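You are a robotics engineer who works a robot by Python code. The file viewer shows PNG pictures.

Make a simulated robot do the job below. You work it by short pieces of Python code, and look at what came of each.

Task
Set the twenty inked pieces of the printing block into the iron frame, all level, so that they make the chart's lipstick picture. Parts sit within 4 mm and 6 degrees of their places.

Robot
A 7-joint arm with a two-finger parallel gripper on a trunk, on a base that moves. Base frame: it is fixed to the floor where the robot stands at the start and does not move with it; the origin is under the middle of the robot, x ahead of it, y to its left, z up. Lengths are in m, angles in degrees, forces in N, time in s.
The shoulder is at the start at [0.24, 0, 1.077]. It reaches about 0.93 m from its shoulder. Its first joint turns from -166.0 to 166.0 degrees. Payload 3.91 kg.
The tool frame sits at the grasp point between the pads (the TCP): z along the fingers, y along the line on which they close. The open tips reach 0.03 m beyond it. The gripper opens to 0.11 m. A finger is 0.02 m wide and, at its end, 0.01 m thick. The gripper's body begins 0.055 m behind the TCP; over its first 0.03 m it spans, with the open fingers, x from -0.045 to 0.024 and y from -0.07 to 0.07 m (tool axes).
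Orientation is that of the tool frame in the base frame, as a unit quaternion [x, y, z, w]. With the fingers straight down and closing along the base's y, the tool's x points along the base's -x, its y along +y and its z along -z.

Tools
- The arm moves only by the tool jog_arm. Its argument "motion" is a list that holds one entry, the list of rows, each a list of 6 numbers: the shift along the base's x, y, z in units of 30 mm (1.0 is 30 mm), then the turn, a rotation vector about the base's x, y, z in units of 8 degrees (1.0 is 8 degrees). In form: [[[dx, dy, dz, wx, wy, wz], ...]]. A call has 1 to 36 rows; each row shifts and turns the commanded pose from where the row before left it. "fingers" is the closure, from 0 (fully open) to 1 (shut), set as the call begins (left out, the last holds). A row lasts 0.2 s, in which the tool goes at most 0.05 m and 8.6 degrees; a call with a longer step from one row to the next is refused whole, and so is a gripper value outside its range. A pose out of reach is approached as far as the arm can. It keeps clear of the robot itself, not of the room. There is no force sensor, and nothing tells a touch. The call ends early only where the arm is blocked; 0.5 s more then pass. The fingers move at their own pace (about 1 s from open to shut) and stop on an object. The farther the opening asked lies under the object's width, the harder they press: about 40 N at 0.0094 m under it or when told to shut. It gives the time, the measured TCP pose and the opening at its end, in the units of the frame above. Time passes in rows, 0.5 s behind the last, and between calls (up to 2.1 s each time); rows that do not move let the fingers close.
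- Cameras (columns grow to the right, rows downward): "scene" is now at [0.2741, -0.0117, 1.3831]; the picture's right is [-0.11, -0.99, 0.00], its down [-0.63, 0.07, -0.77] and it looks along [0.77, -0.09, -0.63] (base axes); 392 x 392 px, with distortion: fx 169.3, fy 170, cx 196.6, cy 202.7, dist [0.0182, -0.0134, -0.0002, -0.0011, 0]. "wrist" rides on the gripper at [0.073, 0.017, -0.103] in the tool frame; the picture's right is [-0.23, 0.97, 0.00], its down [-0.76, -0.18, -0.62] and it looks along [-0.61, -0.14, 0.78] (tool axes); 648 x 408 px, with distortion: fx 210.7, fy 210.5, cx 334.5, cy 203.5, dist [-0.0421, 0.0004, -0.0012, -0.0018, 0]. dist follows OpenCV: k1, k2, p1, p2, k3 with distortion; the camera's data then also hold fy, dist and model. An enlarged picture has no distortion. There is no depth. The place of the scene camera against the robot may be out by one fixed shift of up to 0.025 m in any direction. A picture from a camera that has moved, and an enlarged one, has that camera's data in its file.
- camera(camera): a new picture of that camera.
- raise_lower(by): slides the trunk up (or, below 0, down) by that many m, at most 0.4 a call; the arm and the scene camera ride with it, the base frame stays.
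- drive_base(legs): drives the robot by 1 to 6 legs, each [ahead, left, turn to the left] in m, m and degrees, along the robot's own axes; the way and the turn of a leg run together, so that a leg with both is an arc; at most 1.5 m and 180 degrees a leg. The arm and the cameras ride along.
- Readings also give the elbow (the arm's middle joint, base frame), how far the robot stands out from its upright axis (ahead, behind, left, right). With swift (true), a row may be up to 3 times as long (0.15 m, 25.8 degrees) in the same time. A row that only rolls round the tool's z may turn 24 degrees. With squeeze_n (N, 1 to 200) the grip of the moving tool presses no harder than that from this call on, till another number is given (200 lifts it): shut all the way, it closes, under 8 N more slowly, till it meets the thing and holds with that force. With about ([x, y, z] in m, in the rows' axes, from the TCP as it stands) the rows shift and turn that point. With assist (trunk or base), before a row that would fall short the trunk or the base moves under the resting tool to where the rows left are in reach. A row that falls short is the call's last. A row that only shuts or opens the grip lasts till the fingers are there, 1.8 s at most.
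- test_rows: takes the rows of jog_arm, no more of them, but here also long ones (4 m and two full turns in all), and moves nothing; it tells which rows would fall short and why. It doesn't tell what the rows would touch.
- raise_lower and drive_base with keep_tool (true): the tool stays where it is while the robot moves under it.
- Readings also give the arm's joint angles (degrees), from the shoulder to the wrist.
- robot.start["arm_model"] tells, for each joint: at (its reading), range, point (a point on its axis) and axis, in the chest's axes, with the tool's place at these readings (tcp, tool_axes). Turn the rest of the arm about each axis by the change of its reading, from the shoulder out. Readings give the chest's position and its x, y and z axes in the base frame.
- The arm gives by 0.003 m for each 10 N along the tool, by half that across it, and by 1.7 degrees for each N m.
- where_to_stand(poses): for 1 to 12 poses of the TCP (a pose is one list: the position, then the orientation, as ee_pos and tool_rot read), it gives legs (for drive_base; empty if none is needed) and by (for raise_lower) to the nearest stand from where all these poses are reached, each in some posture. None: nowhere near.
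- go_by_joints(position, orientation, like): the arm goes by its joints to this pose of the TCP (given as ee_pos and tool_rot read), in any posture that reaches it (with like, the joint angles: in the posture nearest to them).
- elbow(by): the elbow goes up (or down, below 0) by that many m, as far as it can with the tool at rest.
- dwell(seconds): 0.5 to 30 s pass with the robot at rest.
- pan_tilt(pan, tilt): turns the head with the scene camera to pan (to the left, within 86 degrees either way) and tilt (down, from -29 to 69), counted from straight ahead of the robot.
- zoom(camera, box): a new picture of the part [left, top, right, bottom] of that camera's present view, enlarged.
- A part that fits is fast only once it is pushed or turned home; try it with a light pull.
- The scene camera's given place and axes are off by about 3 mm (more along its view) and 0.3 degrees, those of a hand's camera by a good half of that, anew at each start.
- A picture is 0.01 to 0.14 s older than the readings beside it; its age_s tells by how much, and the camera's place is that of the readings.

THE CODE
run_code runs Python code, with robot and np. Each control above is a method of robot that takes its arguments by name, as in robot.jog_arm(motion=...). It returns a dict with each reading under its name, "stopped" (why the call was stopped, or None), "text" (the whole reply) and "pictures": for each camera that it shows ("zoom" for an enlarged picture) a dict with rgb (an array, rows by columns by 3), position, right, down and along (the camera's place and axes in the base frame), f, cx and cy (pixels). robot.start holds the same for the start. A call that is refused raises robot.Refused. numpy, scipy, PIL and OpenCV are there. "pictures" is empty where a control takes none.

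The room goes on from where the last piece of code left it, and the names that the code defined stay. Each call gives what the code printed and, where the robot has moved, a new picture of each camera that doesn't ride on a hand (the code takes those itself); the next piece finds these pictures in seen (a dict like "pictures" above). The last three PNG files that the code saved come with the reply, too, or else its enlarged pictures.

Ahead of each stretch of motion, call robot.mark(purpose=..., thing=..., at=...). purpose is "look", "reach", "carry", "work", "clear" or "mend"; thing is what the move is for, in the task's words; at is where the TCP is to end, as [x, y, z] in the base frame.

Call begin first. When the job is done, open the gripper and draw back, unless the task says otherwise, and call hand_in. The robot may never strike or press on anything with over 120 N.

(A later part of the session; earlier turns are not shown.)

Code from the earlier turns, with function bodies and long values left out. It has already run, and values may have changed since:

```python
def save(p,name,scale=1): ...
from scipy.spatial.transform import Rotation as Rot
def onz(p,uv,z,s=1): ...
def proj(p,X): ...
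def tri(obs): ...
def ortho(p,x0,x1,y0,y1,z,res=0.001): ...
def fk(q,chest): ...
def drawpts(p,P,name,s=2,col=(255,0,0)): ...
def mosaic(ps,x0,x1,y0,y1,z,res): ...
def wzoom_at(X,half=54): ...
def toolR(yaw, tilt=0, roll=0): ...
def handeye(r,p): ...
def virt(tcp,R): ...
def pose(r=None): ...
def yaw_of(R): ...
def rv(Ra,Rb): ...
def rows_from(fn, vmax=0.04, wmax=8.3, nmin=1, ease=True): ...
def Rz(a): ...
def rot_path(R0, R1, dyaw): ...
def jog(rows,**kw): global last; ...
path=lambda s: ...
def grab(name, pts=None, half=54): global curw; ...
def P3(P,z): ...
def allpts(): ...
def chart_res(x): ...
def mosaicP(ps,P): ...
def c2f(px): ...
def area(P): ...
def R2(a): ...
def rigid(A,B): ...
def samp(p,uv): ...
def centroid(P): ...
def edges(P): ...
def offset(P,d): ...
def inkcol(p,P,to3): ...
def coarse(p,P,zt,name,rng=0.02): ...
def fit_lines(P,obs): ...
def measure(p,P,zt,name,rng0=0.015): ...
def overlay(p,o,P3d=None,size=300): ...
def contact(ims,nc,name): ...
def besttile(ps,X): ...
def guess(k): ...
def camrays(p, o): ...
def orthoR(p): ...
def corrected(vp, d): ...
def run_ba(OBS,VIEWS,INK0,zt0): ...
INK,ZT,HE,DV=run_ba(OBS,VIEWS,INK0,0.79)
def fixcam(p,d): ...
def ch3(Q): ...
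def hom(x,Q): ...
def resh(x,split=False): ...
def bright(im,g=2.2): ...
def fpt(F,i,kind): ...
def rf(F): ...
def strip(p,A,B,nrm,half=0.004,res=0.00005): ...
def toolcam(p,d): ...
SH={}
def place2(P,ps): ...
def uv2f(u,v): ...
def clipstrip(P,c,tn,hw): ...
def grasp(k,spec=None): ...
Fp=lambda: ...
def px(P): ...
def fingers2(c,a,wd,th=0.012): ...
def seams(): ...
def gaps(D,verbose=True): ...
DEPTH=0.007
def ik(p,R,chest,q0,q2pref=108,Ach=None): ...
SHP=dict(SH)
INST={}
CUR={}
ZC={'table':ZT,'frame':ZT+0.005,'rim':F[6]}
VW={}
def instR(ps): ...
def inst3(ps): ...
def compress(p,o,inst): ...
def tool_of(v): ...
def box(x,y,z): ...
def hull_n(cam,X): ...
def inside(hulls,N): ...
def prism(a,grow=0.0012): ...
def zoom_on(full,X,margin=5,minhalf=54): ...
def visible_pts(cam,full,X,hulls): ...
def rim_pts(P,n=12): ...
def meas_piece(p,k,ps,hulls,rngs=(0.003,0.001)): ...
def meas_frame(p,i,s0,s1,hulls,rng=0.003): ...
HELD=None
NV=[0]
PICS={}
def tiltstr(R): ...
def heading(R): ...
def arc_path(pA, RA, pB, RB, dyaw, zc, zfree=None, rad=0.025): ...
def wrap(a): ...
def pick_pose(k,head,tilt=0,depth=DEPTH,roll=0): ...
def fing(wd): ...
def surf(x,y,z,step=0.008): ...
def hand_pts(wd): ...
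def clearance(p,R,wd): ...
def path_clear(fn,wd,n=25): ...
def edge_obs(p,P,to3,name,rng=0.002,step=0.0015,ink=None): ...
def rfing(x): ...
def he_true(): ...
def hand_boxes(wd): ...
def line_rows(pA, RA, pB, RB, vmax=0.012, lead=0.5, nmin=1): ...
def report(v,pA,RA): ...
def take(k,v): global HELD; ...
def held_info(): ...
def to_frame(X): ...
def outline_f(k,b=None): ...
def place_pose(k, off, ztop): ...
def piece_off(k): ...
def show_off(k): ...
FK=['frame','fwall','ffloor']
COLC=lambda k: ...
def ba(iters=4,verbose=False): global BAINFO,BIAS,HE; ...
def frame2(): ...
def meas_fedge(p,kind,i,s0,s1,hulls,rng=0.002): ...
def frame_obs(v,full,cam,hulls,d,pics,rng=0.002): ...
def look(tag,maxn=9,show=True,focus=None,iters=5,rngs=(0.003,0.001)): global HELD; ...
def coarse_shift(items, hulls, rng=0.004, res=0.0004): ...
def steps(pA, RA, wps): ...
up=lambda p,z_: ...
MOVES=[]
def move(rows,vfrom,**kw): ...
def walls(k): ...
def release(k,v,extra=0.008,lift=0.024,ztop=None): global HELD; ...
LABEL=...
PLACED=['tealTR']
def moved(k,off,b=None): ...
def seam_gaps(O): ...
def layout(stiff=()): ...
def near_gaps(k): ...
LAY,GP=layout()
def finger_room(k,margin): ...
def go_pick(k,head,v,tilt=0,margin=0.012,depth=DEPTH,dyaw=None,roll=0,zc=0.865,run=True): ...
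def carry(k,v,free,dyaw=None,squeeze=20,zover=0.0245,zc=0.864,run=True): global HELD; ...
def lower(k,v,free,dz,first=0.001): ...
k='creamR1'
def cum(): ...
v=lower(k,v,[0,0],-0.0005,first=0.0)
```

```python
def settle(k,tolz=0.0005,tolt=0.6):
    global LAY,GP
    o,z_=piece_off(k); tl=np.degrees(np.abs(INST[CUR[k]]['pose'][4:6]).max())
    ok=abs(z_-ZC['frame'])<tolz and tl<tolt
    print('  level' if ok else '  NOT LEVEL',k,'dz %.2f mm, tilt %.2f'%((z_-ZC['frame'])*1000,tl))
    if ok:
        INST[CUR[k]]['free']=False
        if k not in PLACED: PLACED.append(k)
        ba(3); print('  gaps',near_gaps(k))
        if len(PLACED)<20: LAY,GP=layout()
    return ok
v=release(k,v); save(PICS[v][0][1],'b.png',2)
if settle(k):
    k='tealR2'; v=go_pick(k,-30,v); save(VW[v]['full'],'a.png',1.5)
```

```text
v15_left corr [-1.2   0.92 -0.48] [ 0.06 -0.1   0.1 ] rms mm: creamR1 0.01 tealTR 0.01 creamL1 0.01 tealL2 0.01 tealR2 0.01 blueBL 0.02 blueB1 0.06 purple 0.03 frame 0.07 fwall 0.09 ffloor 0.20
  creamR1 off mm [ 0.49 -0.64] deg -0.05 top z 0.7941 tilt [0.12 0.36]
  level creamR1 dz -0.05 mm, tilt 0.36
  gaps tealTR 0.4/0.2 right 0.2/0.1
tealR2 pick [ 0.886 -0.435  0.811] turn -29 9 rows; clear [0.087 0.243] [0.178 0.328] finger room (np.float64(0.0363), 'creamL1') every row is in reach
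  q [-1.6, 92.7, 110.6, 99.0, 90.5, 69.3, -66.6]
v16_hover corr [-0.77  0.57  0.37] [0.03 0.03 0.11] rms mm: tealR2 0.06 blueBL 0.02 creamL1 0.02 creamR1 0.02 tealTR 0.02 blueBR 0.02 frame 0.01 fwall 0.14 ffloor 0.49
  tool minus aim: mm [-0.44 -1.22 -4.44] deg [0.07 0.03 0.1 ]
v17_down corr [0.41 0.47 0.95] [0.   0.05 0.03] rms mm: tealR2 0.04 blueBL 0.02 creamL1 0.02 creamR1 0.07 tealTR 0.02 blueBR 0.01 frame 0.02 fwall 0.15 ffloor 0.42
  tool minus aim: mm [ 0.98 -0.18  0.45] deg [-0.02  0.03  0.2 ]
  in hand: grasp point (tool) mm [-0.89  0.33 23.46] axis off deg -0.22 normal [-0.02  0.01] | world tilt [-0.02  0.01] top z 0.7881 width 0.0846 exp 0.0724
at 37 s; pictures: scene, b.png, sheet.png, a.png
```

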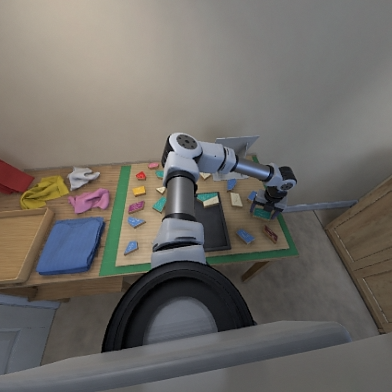

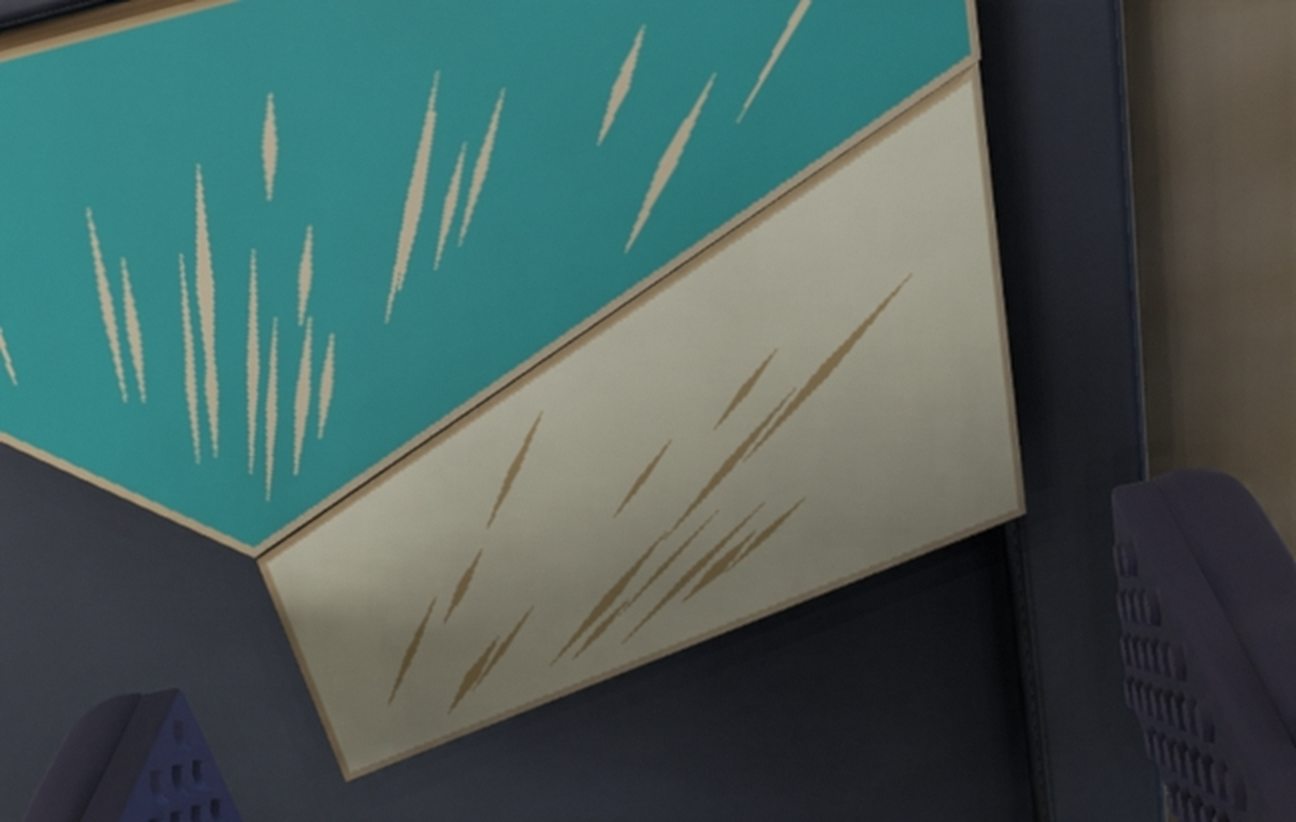

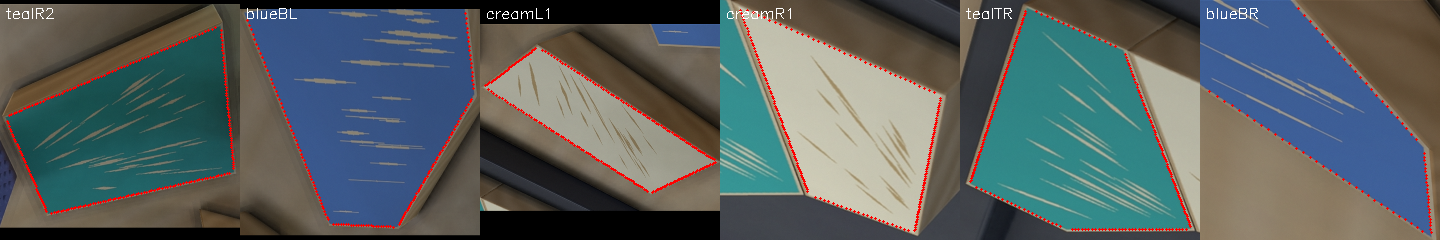

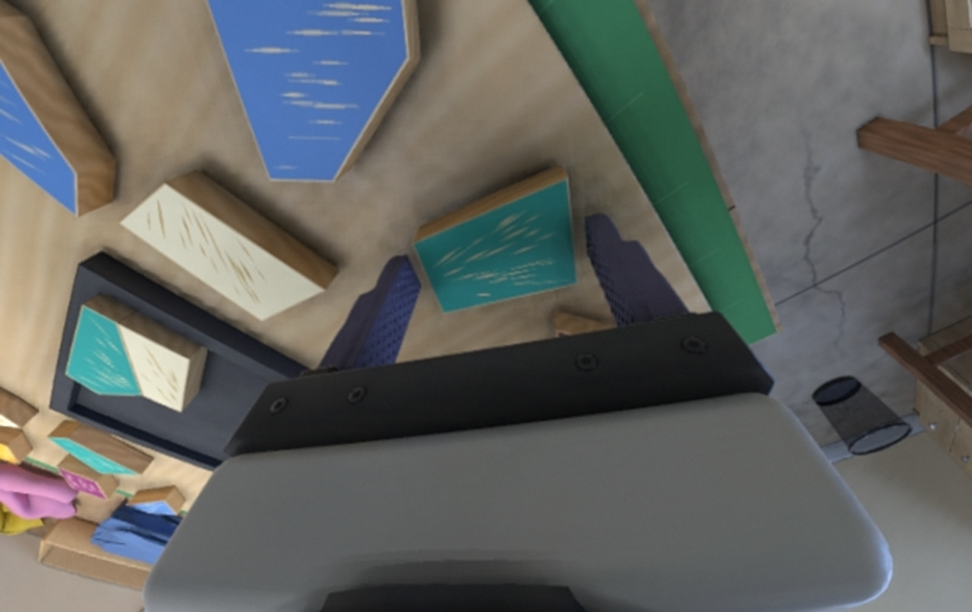

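```python
for n_,e,er,m in cum(): print(n_.ljust(10),'cmd',(m['d']*1000).round(1),'cum err',e.round(2),er.round(2),m['read']['joint angles'],m['read']['chest position'])
rows_=[]
for vv in VW:
    if VW[vv]['scene']: continue
    r0,dist=VW[vv]['res']; d=VW[vv]['d']+HE; Rc_=VW[vv]['R']@Rot.from_rotvec(d[3:]).as_matrix()
    for o,dd in zip(VW[vv]['obs'],dist):
        if o[0] in FK:
            n=edges(SHP[o[0]])[1][o[1]]; r_=Rc_@o[2]; rows_.append((o[0],o[1],(r_[:2]@R2(frame2()[2])@n)/-r_[2],dd*1000))
for kind in FK:
    for e in range(4):
        A=np.array([r_[2:] for r_ in rows_ if r_[0]==kind and r_[1]==e])
        if len(A): print(kind,e,[(round(float(t_),1),round(float(A[np.abs(A[:,0]-t_)<0.11,1].mean()),2)) for t_ in np.arange(0.1,2.3,0.2) if (np.abs(A[:,0]-t_)<0.1).any()])
ba(1,True)
```

```text
v8_set     cmd [ 2.6 -0.8 -3.5] cum err [-0.69  0.51  2.63] [-0.03  0.1  -0.1 ] [-34.0, 95.1, 114.5, 102.5, 90.3, 65.2, -155.1] [0.4285, -0.0775, 1.1603]
v9_left    cmd [ 0.  0. 24.] cum err [-1.95  0.32  0.37] [-0.04  0.06 -0.09] [-34.8, 97.1, 112.7, 104.0, 88.4, 66.4, -155.1] [0.4289, -0.0776, 1.1601]
v10_hover  cmd [-112.1  194.1   -6.6] cum err [-0.82 -0.14  0.38] [-0.14  0.06  0.08] [-68.1, 103.6, 118.4, 125.8, 95.2, 59.0, -114.3] [0.4289, -0.0776, 1.1601]
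v11_down   cmd [ -1.    0.4 -22.1] cum err [-1.4  -0.44 -0.25] [-0.16  0.01  0.31] [-67.1, 101.4, 121.1, 124.6, 98.5, 58.0, -115.5] [0.4289, -0.0776, 1.1601]
v12_over   cmd [  76.2 -223.2   30.4] cum err [-0.28  0.83  2.78] [ 0.07 -0.2   0.1 ] [-33.1, 98.2, 112.6, 109.9, 90.0, 66.0, -73.0] [0.4289, -0.0776, 1.1601]
v13_low    cmd [ -1.   -1.5 -25.4] cum err [-1.32  1.15  2.06] [-0.11 -0.13 -0.15] [-32.4, 95.8, 115.0, 108.8, 92.7, 64.0, -73.6] [0.4288, -0.0775, 1.1602]
v14_low    cmd [ 2.4 -1.3 -1.8] cum err [-1.09  1.06  3.19] [-0.15  0.02  0.02] [-32.1, 95.7, 114.9, 108.2, 92.4, 64.1, -73.7] [0.4288, -0.0775, 1.1602]
v15_left   cmd [ 0.  0. 24.] cum err [-1.4   0.95  4.33] [-0.16 -0.04  0.03] [-33.0, 97.9, 112.6, 109.6, 90.0, 65.7, -73.4] [0.4289, -0.0776, 1.1601]
v16_hover  cmd [ -81.6 -217.6   -9.2] cum err [-1.83 -0.2  -0.13] [-0.1   0.07  0.13] [-1.6, 92.7, 110.6, 99.0, 90.5, 69.3, -66.6] [0.4289, -0.0776, 1.1602]
v17_down   cmd [  0.5   1.2 -17.6] cum err [-0.87 -0.37  0.35] [-0.11  0.11  0.33] [-1.3, 91.2, 111.9, 98.0, 91.8, 68.1, -66.4] [0.4289, -0.0776, 1.1601]
frame 0 [(0.1, 0.0), (0.5, -0.0), (0.7, 0.02)]
frame 1 [(0.1, -0.05), (0.3, -0.03), (0.9, 0.01), (1.1, -0.08)]
frame 2 [(0.7, 0.04), (1.7, -0.02), (1.9, 0.04)]
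frame 3 [(0.3, -0.01), (1.1, -0.06), (1.3, -0.01)]
fwall 0 [(0.5, 0.06), (0.7, -0.09)]
fwall 1 [(0.9, 0.11), (1.1, -0.15)]
fwall 2 [(0.7, 0.16), (1.5, 0.02), (1.7, -0.06), (1.9, -0.05)]
fwall 3 [(1.1, -0.02), (1.3, -0.07)]
ffloor 0 [(0.5, -0.21), (0.7, -0.05)]
ffloor 1 [(0.9, -0.01), (1.1, 0.21)]
ffloor 2 [(0.7, -0.17), (1.5, 0.0), (1.7, 0.0)]
ffloor 3 [(0.9, 0.01), (1.1, 0.1)]
ZC {'table': 0.78816, 'frame': 0.79416, 'rim': 0.78191, 'floor': 0.77441} HE [ 1.76 -1.13 -0.94] [ 0.058  0.008 -0.14 ] bias [-0.19 -0.28 -0.07  0.37  0.13  0.25  0.07] rms 0.4 
 frame [ 0.897  -0.1556 -0.033 ] outer [287.48 217.39] wall [260.57 190.75] floor [260.32 190.38] zwall 0.78276
at 37 s; pictures: none, as the robot has not moved
```

```python
def cmd_pose(v):
    # where the arm is commanded to be, plus its usual error
    C=cum(); tp,tR=tool_of(v)
    if C[-1][0]!=v and not C[-1][0].split('_')[0]==v.split('_')[0]: return tp,tR
    use=[c for c in C[CUM0:] if not c[3].get('contact')][-14:]
    e=np.mean([c[1] for c in use],0); er=np.mean([c[2] for c in use],0)
    return tp+(e-C[-1][1])/1000, Rot.from_rotvec(np.radians(er-C[-1][2])).as_matrix()@tR
CUM0=1
def go_pick(k,head,v,tilt=0,margin=0.012,depth=DEPTH,dyaw=None,roll=0,zc=0.865,run=True,shift=(0,0)):
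    tp,tR=cmd_pose(v); pT,RT,wd=pick_pose(k,head,tilt,depth,roll); pT=pT+np.r_[shift,0]; pH=pT+[0,0,0.022]
    dy=wrap(heading(RT)-heading(tR))
    if dyaw is not None: dy+=360*round((dyaw-dy)/360)
    fn=arc_path(tp,tR,pH,RT,dy,zc,zfree=0.842); rows=rows_from(fn,vmax=0.035)
    cl=path_clear(fn,wd+margin); cl2=np.round(clearance(pT,RT,wd+margin),3)
    t=robot.test_rows(motion=[(rows+[[0,0,-0.022/0.03,0,0,0]])[:36]])['text']
    print(k,'pick',pT.round(3),'turn %.0f'%dy,len(rows),'rows; clear',cl,cl2,'finger room',finger_room(k,margin),t)
    if not run: return
    assert t=='every row is in reach' and min(cl.min(),cl2.min())>0.008
    robot.mark(purpose='reach', thing=LABEL[k], at=pT.tolist())
    o=move(rows,v,fingers=fing(wd+margin)); print('  q',o['joint angles'])
    v=look('hover',focus=k); tp,tR=report(v,pH,RT)
    pT,RT,wd=pick_pose(k,head,tilt,depth,roll); pT=pT+np.r_[shift,0]
    assert np.linalg.norm((tp-pT)[:2])<0.006
    o=move(steps(tp,tR,[(up(pT,tp[2]-0.007),RT),(up(pT,pT[2]+0.004),RT),(pT,RT)]),v)
    v=look('down',focus=k); report(v,pT,RT); take(k,v); held_info()
    return v
def carry(k,v,free,dyaw=None,squeeze=20,zover=0.026,zc=0.866,run=True):
    global HELD
    _,Rh,th=HELD; c,a,wd=grasp(k); g=Rh@np.r_[c,0]+th; th=th-np.array([0,g[1]+0.0001,0]); HELD=(k,Rh,th)
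    tp,tR=cmd_pose(v); off=LAY[k]+np.r_[free,0]
    pB,RB=place_pose(k,off,ZC['frame']+zover); dy=wrap(heading(RB)-heading(tR))
    if dyaw is not None: dy+=360*round((dyaw-dy)/360)
    fn=arc_path(tp,tR,pB,RB,dy,zc,zfree=tp[2]+0.034); rows=rows_from(fn,vmax=0.03)
    cl=path_clear(fn,wd); pE=place_pose(k,LAY[k],ZC['frame'])[0]
    tr=rows+[[0,0,-zover/0.03,0,0,0]]
    if len(tr)>36: tr=rows_from(fn,vmax=0.08,wmax=20)+tr[-1:]
    t=robot.test_rows(motion=[tr])['text']
    print(k,'carry to',pB.round(3),'turn %.0f'%dy,len(rows),'rows; clear',cl,t)
    if not run: return
    assert t=='every row is in reach' and cl.min()>0.008
    robot.mark(purpose='carry', thing=LABEL[k], at=pE.tolist())
    o=move([[0]*6]+rows,v,fingers=1.0,squeeze_n=squeeze); print('  q',o['joint angles'],o['gripper_width'])
    assert abs(o['gripper_width']-wd)<0.004
    v=look('over'); report(v,pB,RB); held_info(); show_off(k); print('  gaps',near_gaps(k))
    return v
LAY,GP=layout(); print(LAY[k]*[1000,1000,57.3],[(a,b,round(g,2)) for a,b,g in GP if k in(a,b)])
v=carry(k,v,[-0.0012,0.0012])
v=lower(k,v,[-0.0012,0.0010],0.002); save(VW[v]['full'],'a.png',1.5)
```

```text
[ 0.4769 -0.2844 -0.0147] [('creamR1', 'tealR2', np.float64(0.79)), ('creamR1', 'tealR2', np.float64(0.61)), ('tealR2', 'yellow', np.float64(1.19)), ('tealR2', 'yellow', np.float64(1.09)), ('creamR3', 'tealR2', np.float64(0.65)), ('creamR3', 'tealR2', np.float64(0.75)), ('tealR2', 'right', np.float64(0.32)), ('tealR2', 'right', np.float64(0.22))]
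tealR2 carry to [ 0.935 -0.215  0.844] turn 29 10 rows; clear [0.115 0.275] every row is in reach
  q [-34.4, 99.2, 113.6, 116.2, 91.8, 64.9, -78.2] 0.0715
v18_over corr [ 0.71  0.05 -0.71] [-0.01 -0.03  0.01] rms mm: tealR2 0.00 creamR1 0.02 tealTR 0.01 creamL1 0.01 tealL2 0.02 blueB1 0.03 blueB2 0.04 frame 0.06 fwall 0.11 ffloor 0.20
  tool minus aim: mm [-3.36  0.35 -2.02] deg [ 0.08  0.12 -0.16]
  in hand: grasp point (tool) mm [-1.11 -0.01 23.65] axis off deg -0.22 normal [-0.04  0.23] | world tilt [0.3  0.09] top z 0.8179 width 0.0715 exp 0.0724
  tealR2 off mm [-4.37  1.1 ] deg -0.17 top z 0.8179 tilt [0.3  0.09]
  gaps creamR1 5.4/5.0 right 1.6/1.7
  delta [  3.59  -0.38 -21.79] q [-33.5, 97.2, 115.5, 114.1, 93.6, 63.6, -77.8]
v19_low corr [-0.87 -0.14 -0.38] [ 0.02 -0.08  0.09] rms mm: tealR2 0.00 tealTR 0.01 creamR1 0.18 creamL1 0.03 tealL2 0.02 frame 0.03 fwall 0.11 ffloor 0.22
  tool minus aim: mm [ 1.98 -0.35  2.26] deg [ 0.   -0.02 -0.11]
  in hand: grasp point (tool) mm [-1.13  0.   23.69] axis off deg -0.23 normal [-0.03  0.24] | world tilt [ 0.02 -0.01] top z 0.7984 width 0.0715 exp 0.0724
  tealR2 off mm [1.24 0.44] deg -0.13 top z 0.7984 tilt [ 0.02 -0.01]
  gaps creamR1 -0.0/-0.3 right 1.0/1.0
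at 41 s; pictures: scene, sheet.png, a.png
```

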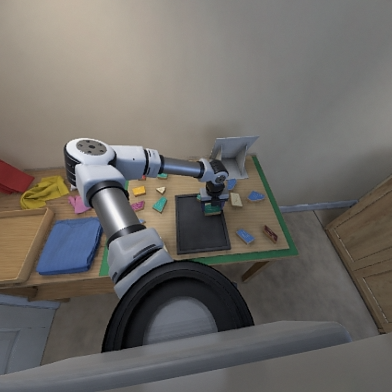

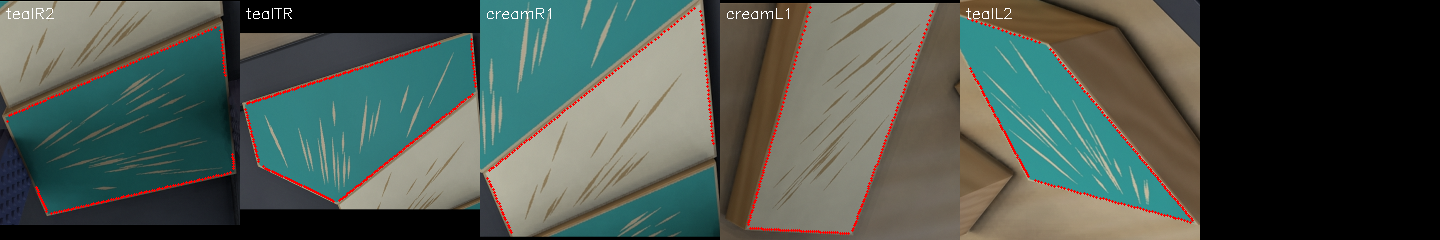

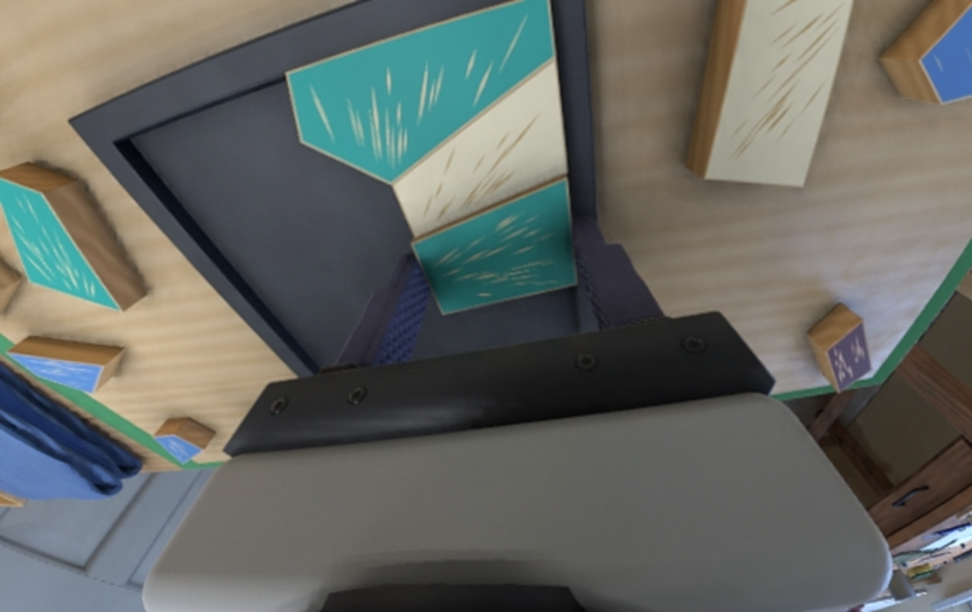

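```python
def renew(v,thr=0.00009):
    # a placed piece that no longer fits its old pose gets a new one from this view on
    done=[]
    for _ in range(8):
        r0,dist=VW[v]['res']; names=np.array([o[0] for o in VW[v]['obs']]); worst=(0,None)
        for a in set(names):
            if INST[a]['cls'] in('frame','table') and a not in done and not INST[a].get('free'):
                m=names==a; sc=np.sqrt(np.mean(r0[m]**2))
                if np.sqrt(np.mean(dist[m]**2))>thr and sc>max(2.0,worst[0]) and len({o[1] for o in VW[v]['obs'] if o[0]==a})>=2: worst=(sc,a)
        if worst[1] is None: break
        a=worst[1]; k=INST[a]['k']; b=k+'@m'+v.split('_')[0]; INST[b]=dict(k=k,cls=INST[a]['cls'],pose=INST[a]['pose'].copy()); CUR[k]=b; done.append(b)
        VW[v]['obs']=[((b,)+o[1:] if o[0]==a else o) for o in VW[v]['obs']]; ba(4)
        c=centroid(SH[k])[None]; print('  nudged',k,((inst3(INST[b]['pose'])(c)-inst3(INST[a]['pose'])(c))[0,:2]*1000).round(2),'deg %.2f'%np.degrees(INST[b]['pose'][2]-INST[a]['pose'][2]))
    return done
_look=look
def look(tag,**kw):
    global HELD
    v=_look(tag,**kw)
    if renew(v) and HELD is not None:
        tp,tR=tool_of(v); ps=INST[CUR[HELD[0]]]['pose']; HELD=(HELD[0],tR.T@instR(ps),tR.T@(np.array([ps[0],ps[1],ps[3]])-tp))
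    return v
renew(v); print(near_gaps(k),'|',near_gaps('creamR1'))
LAY,GP=layout(); print(LAY[k]*[1000,1000,57.3])
v=lower(k,v,[0,0],-0.0006,first=0.0); MOVES[-1]['contact']=True
for n_,e,er,m in cum()[-5:]: print(n_.ljust(10),'cmd',(m['d']*1000).round(1),'cum err',e.round(2),er.round(2),m['read']['joint angles'])
```

```text
nudged creamR1 [ 0.35 -0.07] deg -0.22
creamR1 0.2/0.2 right 1.0/1.0 | tealTR -0.0/0.1 right 0.0/0.1
[ 0.8208 -0.2984 -0.1165]
  delta [-0.45 -0.7  -4.82] q [-33.2, 96.9, 115.9, 113.9, 94.2, 63.3, -78.2]
v20_low corr [-0.78 -0.32  0.  ] [ 0.08 -0.   -0.  ] rms mm: tealR2 0.00 tealTR 0.02 creamR1 0.03 creamL1 0.01 tealL2 0.02 frame 0.03 fwall 0.12 ffloor 0.21
  tool minus aim: mm [0.44 0.13 0.34] deg [ 0.05 -0.15  0.02]
  in hand: grasp point (tool) mm [-1.13  0.   23.66] axis off deg -0.22 normal [-0.02  0.22] | world tilt [ 0.03 -0.15] top z 0.7939 width 0.0715 exp 0.0724
  tealR2 off mm [ 1.31 -0.13] deg -0.09 top z 0.7939 tilt [ 0.03 -0.15]
  gaps creamR1 0.2/0.2 right 0.5/0.5
v16_hover  cmd [ -81.6 -217.6   -9.2] cum err [-1.83 -0.23 -0.12] [-0.1   0.07  0.14] [-1.6, 92.7, 110.6, 99.0, 90.5, 69.3, -66.6]
v17_down   cmd [  0.5   1.2 -17.6] cum err [-0.87 -0.41  0.36] [-0.11  0.11  0.34] [-1.3, 91.2, 111.9, 98.0, 91.8, 68.1, -66.4]
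v18_over   cmd [ 48.6 219.5  30.9] cum err [-4.6   0.7  -0.56] [-0.    0.07 -0.08] [-34.4, 99.2, 113.6, 116.2, 91.8, 64.9, -78.2]
v19_low    cmd [  3.6  -0.4 -21.8] cum err [-2.63  0.33  1.69] [ 0.01  0.05 -0.18] [-33.5, 97.2, 115.5, 114.1, 93.6, 63.6, -77.8]
v20_low    cmd [-0.5 -0.7 -4.8] cum err [-2.2   0.49  2.03] [ 0.05 -0.1  -0.16] [-33.2, 96.9, 115.9, 113.9, 94.2, 63.3, -78.2]
at 42 s; pictures: scene, sheet.png
```

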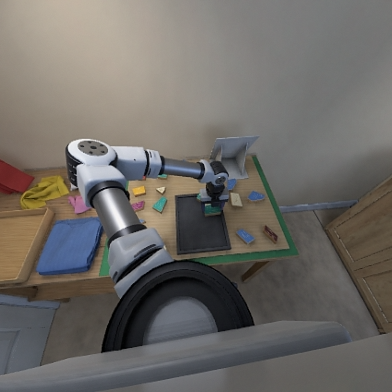

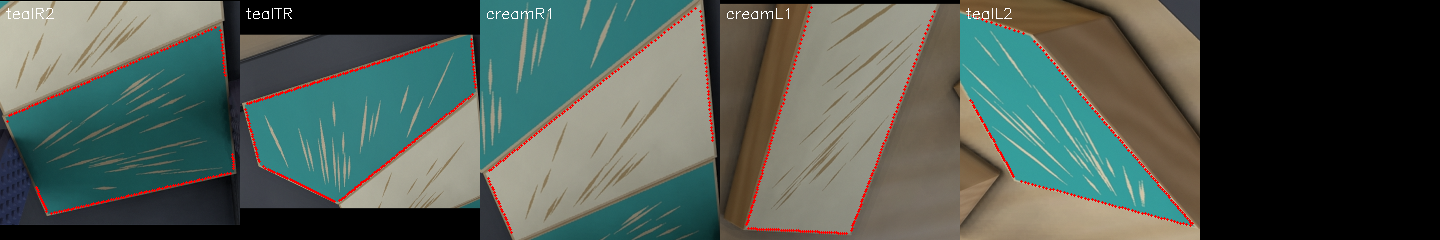

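```python
BORDER=0.0008
v=release(k,v); save(VW[v]['full'],'a.png',1.5)
assert settle(k)
k='blueBL'; head=-46; margin=0.012
tp,tR=cmd_pose(v); pT,RT,wd=pick_pose(k,head); pH=pT+[0,0,0.022]
fn=arc_path(tp,tR,pH,RT,wrap(heading(RT)-heading(tR)),0.865,zfree=0.842); rows=rows_from(fn,vmax=0.035)
print(len(rows),path_clear(fn,wd+margin),finger_room(k,margin),robot.test_rows(motion=[rows])['text'],pT)
robot.mark(purpose='reach', thing=LABEL[k], at=pT.tolist())
o=move(rows,v,fingers=fing(wd+margin)); print('  q',o['joint angles'],o['t'])
v=look('hover',focus=k); report(v,pH,RT)
last=robot.dwell(seconds=0.6); print('  q',last['joint angles'],last['t'])
v=look('hover',focus=k); report(v,pH,RT)
```

```text
v21_left corr [-0.42  0.06  0.64] [-0.02  0.01  0.12] rms mm: tealR2 0.00 tealTR 0.03 creamR1 0.02 creamL1 0.02 tealL2 0.02 blueBL 0.01 blueB1 0.04 frame 0.05 fwall 0.09 ffloor 0.22
  tealR2 off mm [ 1.14 -0.3 ] deg 0.05 top z 0.7937 tilt [ 0.28 -0.03]
  level tealR2 dz -0.43 mm, tilt 0.28
  gaps creamR1 0.0/0.3 right 0.4/0.2
9 [0.078 0.243] (np.float64(0.0476), 'creamL1') every row is in reach [ 0.9871 -0.4479  0.8112]
  q [1.7, 90.5, 108.8, 78.1, 85.4, 72.0, -33.2] 45.6
v22_hover corr [-1.72  0.6   0.01] [ 0.04 -0.02 -0.05] rms mm: blueBL 0.02 blueBR 0.03 creamR3 0.03
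  tool minus aim: mm [2.15 1.27 0.27] deg [0.26 0.16 0.16]
  q [1.7, 90.5, 108.8, 78.1, 85.4, 72.0, -33.2] 46.2
v23_hover corr [-1.59  0.64  0.21] [ 0.02 -0.04 -0.03] rms mm: blueBL 0.01 blueBR 0.01 creamR3 0.02
  tool minus aim: mm [2.55 0.91 0.75] deg [0.19 0.09 0.25]
at 46 s; pictures: scene, a.png, sheet.png
```

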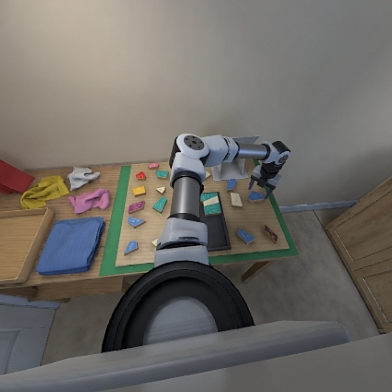

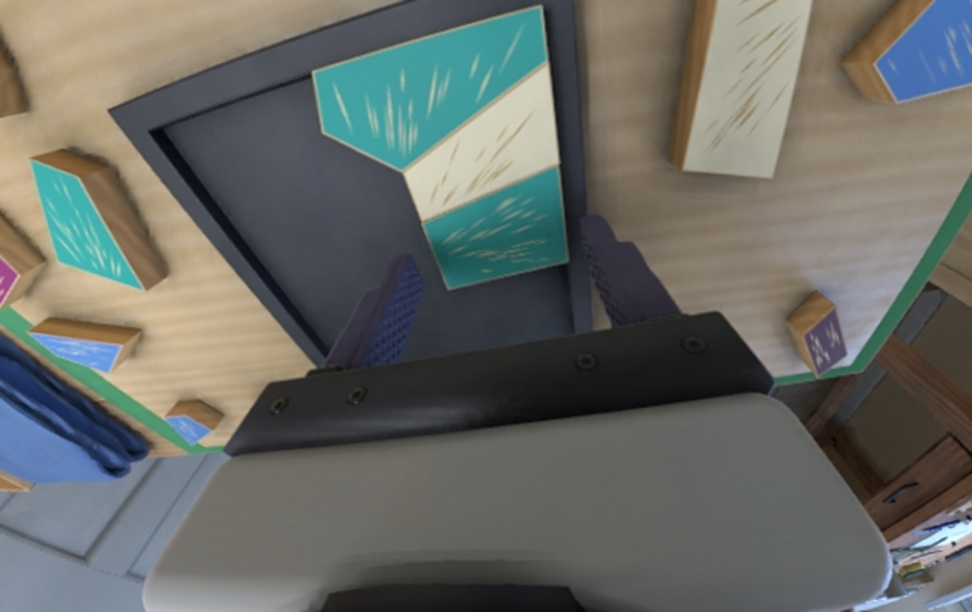

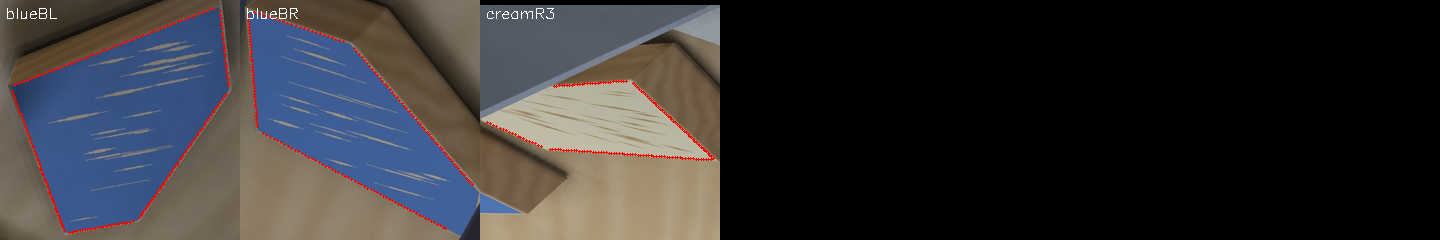

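```python
def cum():
    vs=list(VW); base=None; out=[]; num={int(x[1:].split('_')[0]):x for x in vs if x[0]=='v'}
    for i,m in enumerate(MOVES):
        end=MOVES[i+1]['nv'] if i+1<len(MOVES) else NV[0]
        if base is None or m.get('rebase'): base=list(tool_of(m['v']))
        base=[base[0]+m['d'],m['R']@base[1]]
        if end<=m['nv'] or end not in num: continue
        a,b=tool_of(num[end]); out.append((num[end],(a-base[0])*1000,np.degrees(rv(base[1],b)),m))
    return out
def blend_pose(v,w_=0.55):
    a,Ra=tool_of(v); b,Rb=cmd_pose(v); return a+(b-a)*w_, Rot.from_rotvec(rv(Ra,Rb)*w_).as_matrix()@Ra
def descend_pick(k,head,v,tilt=0,depth=DEPTH,roll=0,shift=(0,0)):
    tp,tR=blend_pose(v); pT,RT,wd=pick_pose(k,head,tilt,depth,roll); pT=pT+np.r_[shift,0]
    assert np.linalg.norm((tp-pT)[:2])<0.007
    o=move(steps(tp,tR,[(up(pT,tp[2]-0.007),RT),(up(pT,pT[2]+0.004),RT),(pT,RT)]),v)
    v=look('down',focus=k); report(v,pT,RT); take(k,v); held_info()
    return v
def go_pick(k,head,v,tilt=0,margin=0.012,depth=DEPTH,dyaw=None,roll=0,zc=0.865,run=True,shift=(0,0),down=True):
    tp,tR=cmd_pose(v); pT,RT,wd=pick_pose(k,head,tilt,depth,roll); pT=pT+np.r_[shift,0]; pH=pT+[0,0,0.022]
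    dy=wrap(heading(RT)-heading(tR))
    if dyaw is not None: dy+=360*round((dyaw-dy)/360)
    fn=arc_path(tp,tR,pH,RT,dy,zc,zfree=0.842); rows=rows_from(fn,vmax=0.035)
    cl=path_clear(fn,wd+margin); cl2=np.round(clearance(pT,RT,wd+margin),3)
    t=robot.test_rows(motion=[(rows+[[0,0,-0.022/0.03,0,0,0]])[:36]])['text']
    print(k,'pick',pT.round(3),'turn %.0f'%dy,len(rows),'rows; clear',cl,cl2,'finger room',finger_room(k,margin),t)
    if not run: return
    assert t=='every row is in reach' and min(cl.min(),cl2.min())>0.008
    robot.mark(purpose='reach', thing=LABEL[k], at=pT.tolist())
    o=move(rows,v,fingers=fing(wd+margin)); print('  q',o['joint angles'])
    v=look('hover',focus=k); tp,tR=report(v,pH,RT)
    return descend_pick(k,head,v,tilt,depth,roll,shift) if down else v
def lower(k,v,free,dz,first=0.001,w_=0.0):
    tp,tR=blend_pose(v,w_) if w_ else tool_of(v); pB,RB=place_pose(k,LAY[k]+np.r_[free,0],ZC['frame']+dz); H_=tp[2]-pB[2]
    zs=[tp[2]-min(first,H_/3)]+([tp[2]-0.3*H_,tp[2]-0.7*H_] if H_>0.012 else [tp[2]-0.55*H_] if H_>0.004 else [])+[pB[2]]
    o=move(steps(tp,tR,[(up(pB,z_),RB) for z_ in zs]),v); print('  delta',((pB-tp)*1000).round(2),'q',o['joint angles'])
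    if dz<=0: MOVES[-1]['contact']=True
    v=look('low'); report(v,pB,RB); held_info(); show_off(k); print('  gaps',near_gaps(k))
    return v
v=descend_pick(k,-46,v)
print(LAY[k]*[1000,1000,57.3],[(a,b,round(float(g),2)) for a,b,g in GP if k in(a,b)])
v=carry(k,v,[0.002,-0.002],zover=0.018); save(VW[v]['full'],'a.png',1.5)
```

```text
v24_down corr [-0.24  0.4   1.29] [ 0.03 -0.08 -0.04] rms mm: blueBL 0.01 blueBR 0.02 creamR3 0.02
  tool minus aim: mm [0.   0.76 0.62] deg [-0.11 -0.12 -0.03]
  in hand: grasp point (tool) mm [ 0.53  0.53 23.62] axis off deg 0.03 normal [ 0.16 -0.01] | world tilt [-0.  0.] top z 0.7882 width 0.0745 exp 0.0625
[ 0.7719  0.4334 -0.0232] [('blueBL', 'blueL4', 0.69), ('blueBL', 'blueL4', 0.69), ('blueBL', 'purple', 1.22), ('blueBL', 'purple', 1.26), ('blueB1', 'blueBL', 0.9), ('blueB1', 'blueBL', 1.06), ('blueBL', 'left', 0.12), ('blueBL', 'near', 0.64), ('blueBL', 'left', 0.14), ('blueBL', 'near', 0.65)]
blueBL carry to [ 0.817 -0.091  0.836] turn 44 16 rows; clear [0.095 0.244] every row is in reach
  q [-59.1, 102.8, 120.6, 140.1, 106.0, 60.6, -79.4] 0.0615
v25_over corr [-0.23  0.02 -0.39] [0.05 0.06 0.07] rms mm: blueBL 0.01 creamL3 0.01 blueB2 0.02 blueL4 0.01 blueB1 0.01 frame 0.08 fwall 0.19 ffloor 0.23
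  tool minus aim: mm [-0.38  3.05 -2.7 ] deg [-0.05 -0.03 -0.04]
  in hand: grasp point (tool) mm [ 0.29 -0.12 23.84] axis off deg 0.05 normal [0.24 0.22] | world tilt [0.18 0.05] top z 0.8092 width 0.0615 exp 0.0625
  blueBL off mm [2.02 1.49] deg -0.05 top z 0.8092 tilt [0.18 0.05]
  gaps left -0.9/-0.9 near 1.9/1.9
at 52 s; pictures: scene, sheet.png, a.png
```

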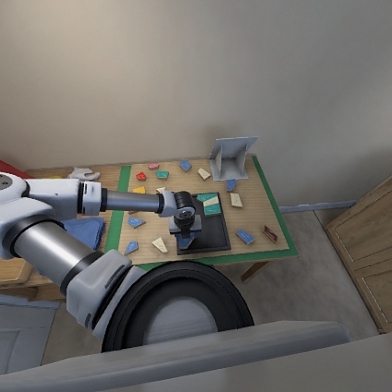

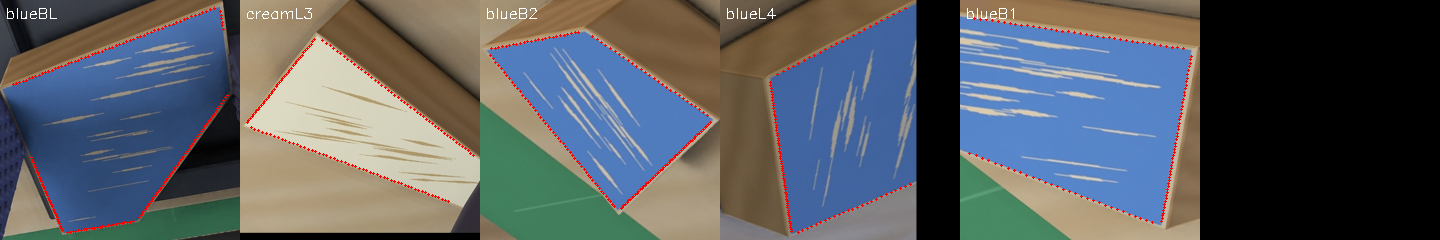

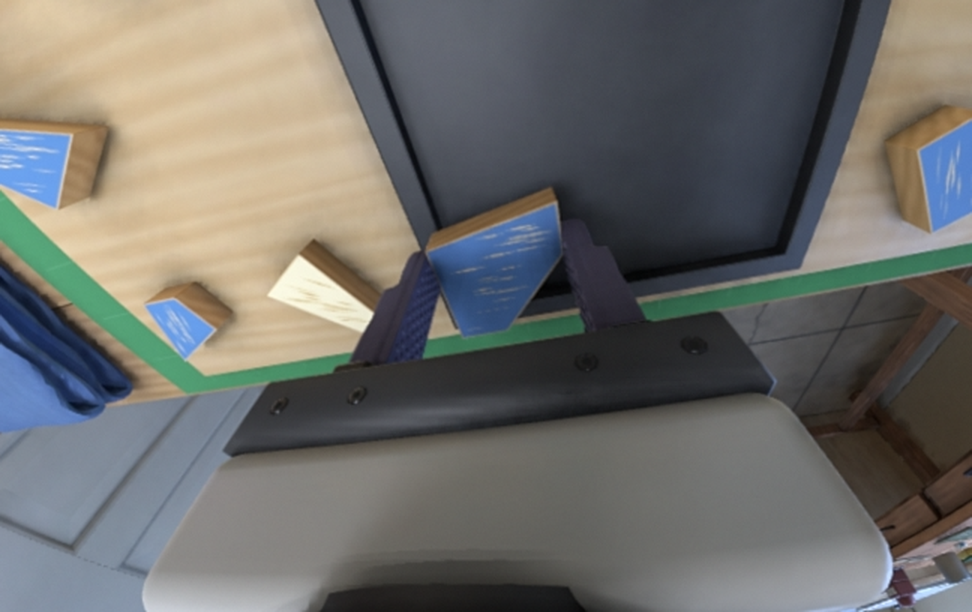

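```python
v=lower(k,v,[0.0010,-0.0020],0.002,w_=0.45)
v=lower(k,v,[-0.0002,0.0005],-0.0006,first=0.0)
```

```text
delta [ -0.56  -1.69 -14.25] q [-57.9, 101.0, 122.4, 139.4, 108.5, 60.7, -80.9]
v26_low corr [ 0.95 -0.31  0.09] [0.02 0.06 0.03] rms mm: blueBL 0.01 creamL3 0.01 blueB2 0.02 blueL4 0.01 frame 0.07 fwall 0.17 ffloor 0.17
  tool minus aim: mm [-1.02 -1.05  0.55] deg [ 0.21  0.02 -0.07]
  in hand: grasp point (tool) mm [ 0.31 -0.11 23.82] axis off deg 0.05 normal [0.23 0.21] | world tilt [0.21 0.01] top z 0.7967 width 0.0615 exp 0.0625
  blueBL off mm [ 0.78 -2.53] deg -0.09 top z 0.7967 tilt [0.21 0.01]
  gaps left 3.1/3.1 near 0.7/0.8
  delta [-0.1   3.57 -3.17] q [-58.4, 101.0, 122.7, 139.2, 108.7, 60.4, -80.2]
v27_low corr [-1.17 -0.33 -0.92] [-0.02  0.01  0.05] rms mm: blueBL 0.01 creamL3 0.02 blueB2 0.02 blueL4 0.01 blueB1 0.01 frame 0.07 fwall 0.15 ffloor 0.16
  tool minus aim: mm [ 0.61 -0.55  1.65] deg [ 0.12 -0.02 -0.1 ]
  in hand: grasp point (tool) mm [ 0.3  -0.11 23.83] axis off deg 0.06 normal [0.24 0.21] | world tilt [ 0.11 -0.02] top z 0.7952 width 0.0615 exp 0.0625
  blueBL off mm [1.19 0.49] deg -0.12 top z 0.7952 tilt [ 0.11 -0.02]
  gaps left 0.1/0.0 near 1.1/1.2
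at 54 s; pictures: scene, sheet.png
```

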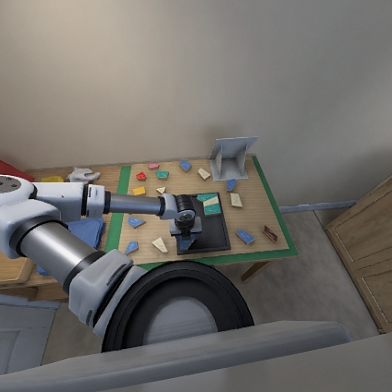

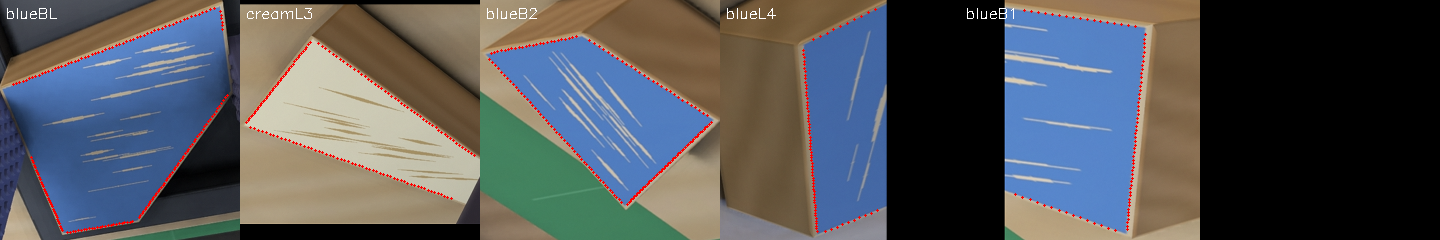

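```python
v=lower(k,v,[-0.0005,0.0],-0.0012,first=0.0)
v=release(k,v); save(VW[v]['full'],'a.png',1.5)
assert settle(k)
k='blueL4'; v=go_pick(k,-67,v)
print(LAY[k]*[1000,1000,57.3],[(a,b,round(float(g),2)) for a,b,g in GP if k in(a,b)])
```

```text
delta [-0.9   0.03 -2.23] q [-58.5, 100.7, 122.9, 139.1, 108.9, 60.3, -80.5]
v28_low corr [ 0.71 -0.79  0.63] [-0.06  0.01  0.04] rms mm: blueBL 0.00 creamL3 0.01 blueB2 0.02 blueL4 0.01 frame 0.04 fwall 0.15 ffloor 0.11
  tool minus aim: mm [-0.07  0.03  0.96] deg [-0.09  0.08  0.2 ]
  in hand: grasp point (tool) mm [ 0.3  -0.11 23.82] axis off deg 0.06 normal [0.29 0.21] | world tilt [-0.09  0.13] top z 0.7939 width 0.0615 exp 0.0625
  blueBL off mm [0.16 0.41] deg 0.18 top z 0.7939 tilt [-0.09  0.13]
  gaps left 0.1/0.3 near 0.1/0.0
v29_left corr [-0.34 -0.34  0.42] [-0.03 -0.08 -0.01] rms mm: blueBL 0.01 creamL3 0.01 blueB2 0.01 blueL4 0.01 blueB1 0.01 frame 0.06 fwall 0.11 ffloor 0.14
  blueBL off mm [0.21 0.34] deg 0.19 top z 0.7938 tilt [0.27 0.05]
  level blueBL dz -0.28 mm, tilt 0.27
  gaps left 0.1/0.4 near 0.3/0.1
blueL4 pick [ 0.794 -0.327  0.811] turn -65 10 rows; clear [0.247 0.399] [0.276 0.46 ] finger room (np.float64(0.0757), 'maroon') every row is in reach
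  q [-15.6, 96.7, 114.6, 127.1, 99.6, 66.5, -45.0]
v30_hover corr [-0.7   0.35 -0.81] [-0.02 -0.03 -0.02] rms mm: blueL4 0.04 creamL1 0.02 creamR1 0.04 tealTR 0.03 tealR2 0.07 frame 0.07
  tool minus aim: mm [0.02 1.56 0.17] deg [ 0.13  0.09 -0.14]
v31_down corr [ 0.59 -0.42 -0.86] [ 0.01  0.01 -0.04] rms mm: blueL4 0.03 creamL1 0.02 tealTR 0.04 creamR1 0.01 tealR2 0.05 frame 0.07
  tool minus aim: mm [-0.42 -0.68  0.41] deg [0.13 0.08 0.08]
  in hand: grasp point (tool) mm [-0.39 -0.68 23.42] axis off deg -0.11 normal [-0.15  0.01] | world tilt [-0.01  0.01] top z 0.7882 width 0.0747 exp 0.0625
[0.4708 0.195  0.0384] [('blueL4', 'creamL3', 0.85), ('blueL4', 'creamL3', 0.66), ('blueL4', 'purple', 1.11), ('blueL4', 'purple', 0.96), ('blueBL', 'blueL4', 0.88), ('blueBL', 'blueL4', 0.67), ('blueL4', 'left', 0.24), ('blueL4', 'left', 0.35)]
at 59 s; pictures: scene, a.png, sheet.png
```

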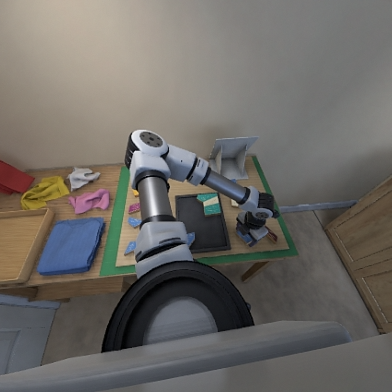

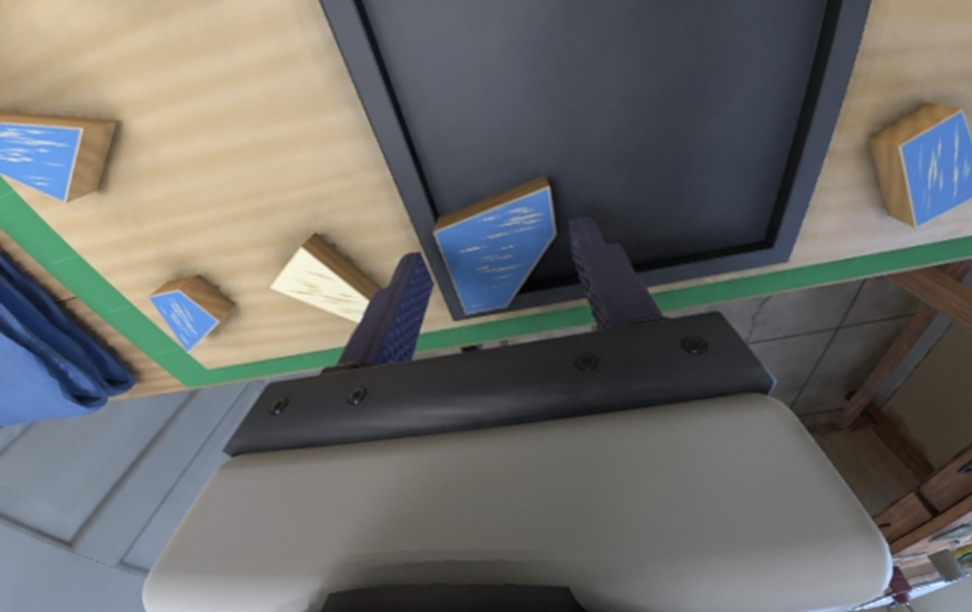

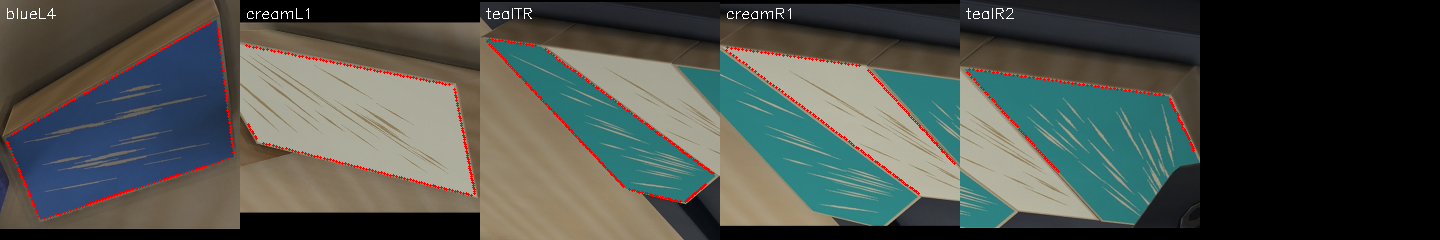

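```python
def set_down(k,v,bias=(0,0),tol=0.0007):
    v=lower(k,v,list(bias),-0.0013,first=0.0)
    o,z_=piece_off(k); e=o-LAY[k]; print('  off plan mm',(e[:2]*1000).round(2),'deg %.2f'%np.degrees(e[2]),'above floor %.2f'%((z_-ZC['frame'])*1000))
    return v,(np.abs(e[:2]).max()<tol and abs(np.degrees(e[2]))<0.6 and z_-ZC['frame']<0.0012)
v=carry(k,v,[0.002,-0.002])
v=lower(k,v,[0.0015,-0.0013],0.002,w_=0.45)
v,ok=set_down(k,v); print(ok); save(VW[v]['full'],'a.png',1.5)
```

```text
blueL4 carry to [ 0.852 -0.093  0.844] turn 65 11 rows; clear [0.222 0.361] every row is in reach
  q [-56.5, 103.6, 117.7, 134.5, 99.6, 60.8, -75.1] 0.0616
v32_over corr [ 0.84 -0.43 -0.66] [0.03 0.05 0.05] rms mm: blueL4 0.00 tealR2 0.01 blueBL 0.01 blueB1 0.01 blueB2 0.02 creamL3 0.03 frame 0.02 fwall 0.11 ffloor 0.05
  tool minus aim: mm [ 0.43 -1.16 -2.08] deg [-0.01  0.01  0.1 ]
  in hand: grasp point (tool) mm [-0.37 -0.1  23.75] axis off deg 0.05 normal [0.03 0.21] | world tilt [0.19 0.19] top z 0.8177 width 0.0616 exp 0.0625
  blueL4 off mm [ 2.95 -2.94] deg 0.30 top z 0.8177 tilt [0.19 0.19]
  gaps blueBL 2.7/2.7 left 3.4/3.6
  delta [ -0.8    1.48 -22.39] q [-55.5, 101.3, 120.7, 133.0, 103.0, 60.1, -75.9]
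v33_low corr [-0.54 -0.7   0.3 ] [ 0.14 -0.04 -0.03] rms mm: blueL4 0.00 blueBL 0.01 tealR2 0.01 creamL3 0.01 blueB2 0.01 blueB1 0.01 frame 0.02 fwall 0.07 ffloor 0.02
  tool minus aim: mm [ 1.21 -0.68 -0.1 ] deg [0.29 0.19 0.19]
  in hand: grasp point (tool) mm [-0.35 -0.1  23.71] axis off deg 0.07 normal [-0.01  0.19] | world tilt [0.27 0.16] top z 0.7961 width 0.0616 exp 0.0625
  blueL4 off mm [ 3.14 -1.62] deg 0.25 top z 0.7961 tilt [0.27 0.16]
  gaps blueBL 3.1/3.1 left 2.1/2.3
  delta [-2.67  2.02 -3.24] q [-56.5, 101.2, 121.2, 133.7, 104.1, 59.3, -75.5]
v34_low corr [-0.09 -0.08 -0.22] [ 0.03  0.01 -0.  ] rms mm: blueL4 0.00 blueBL 0.01 creamL3 0.01 blueB1 0.00 blueB2 0.01 frame 0.03 fwall 0.05 ffloor 0.02
  tool minus aim: mm [-0.42  0.42  1.39] deg [-0.31 -0.27 -0.28]
  in hand: grasp point (tool) mm [-0.4  -0.1  23.83] axis off deg 0.02 normal [0.11 0.26] | world tilt [-0.23 -0.16] top z 0.7941 width 0.0616 exp 0.0625
  blueL4 off mm [0.08 0.48] deg -0.29 top z 0.7941 tilt [-0.23 -0.16]
  gaps blueBL 0.8/0.2 left 0.1/-0.0
  off plan mm [-0.39  0.28] deg -0.33 above floor -0.02
True
at 65 s; pictures: scene, sheet.png, a.png
```

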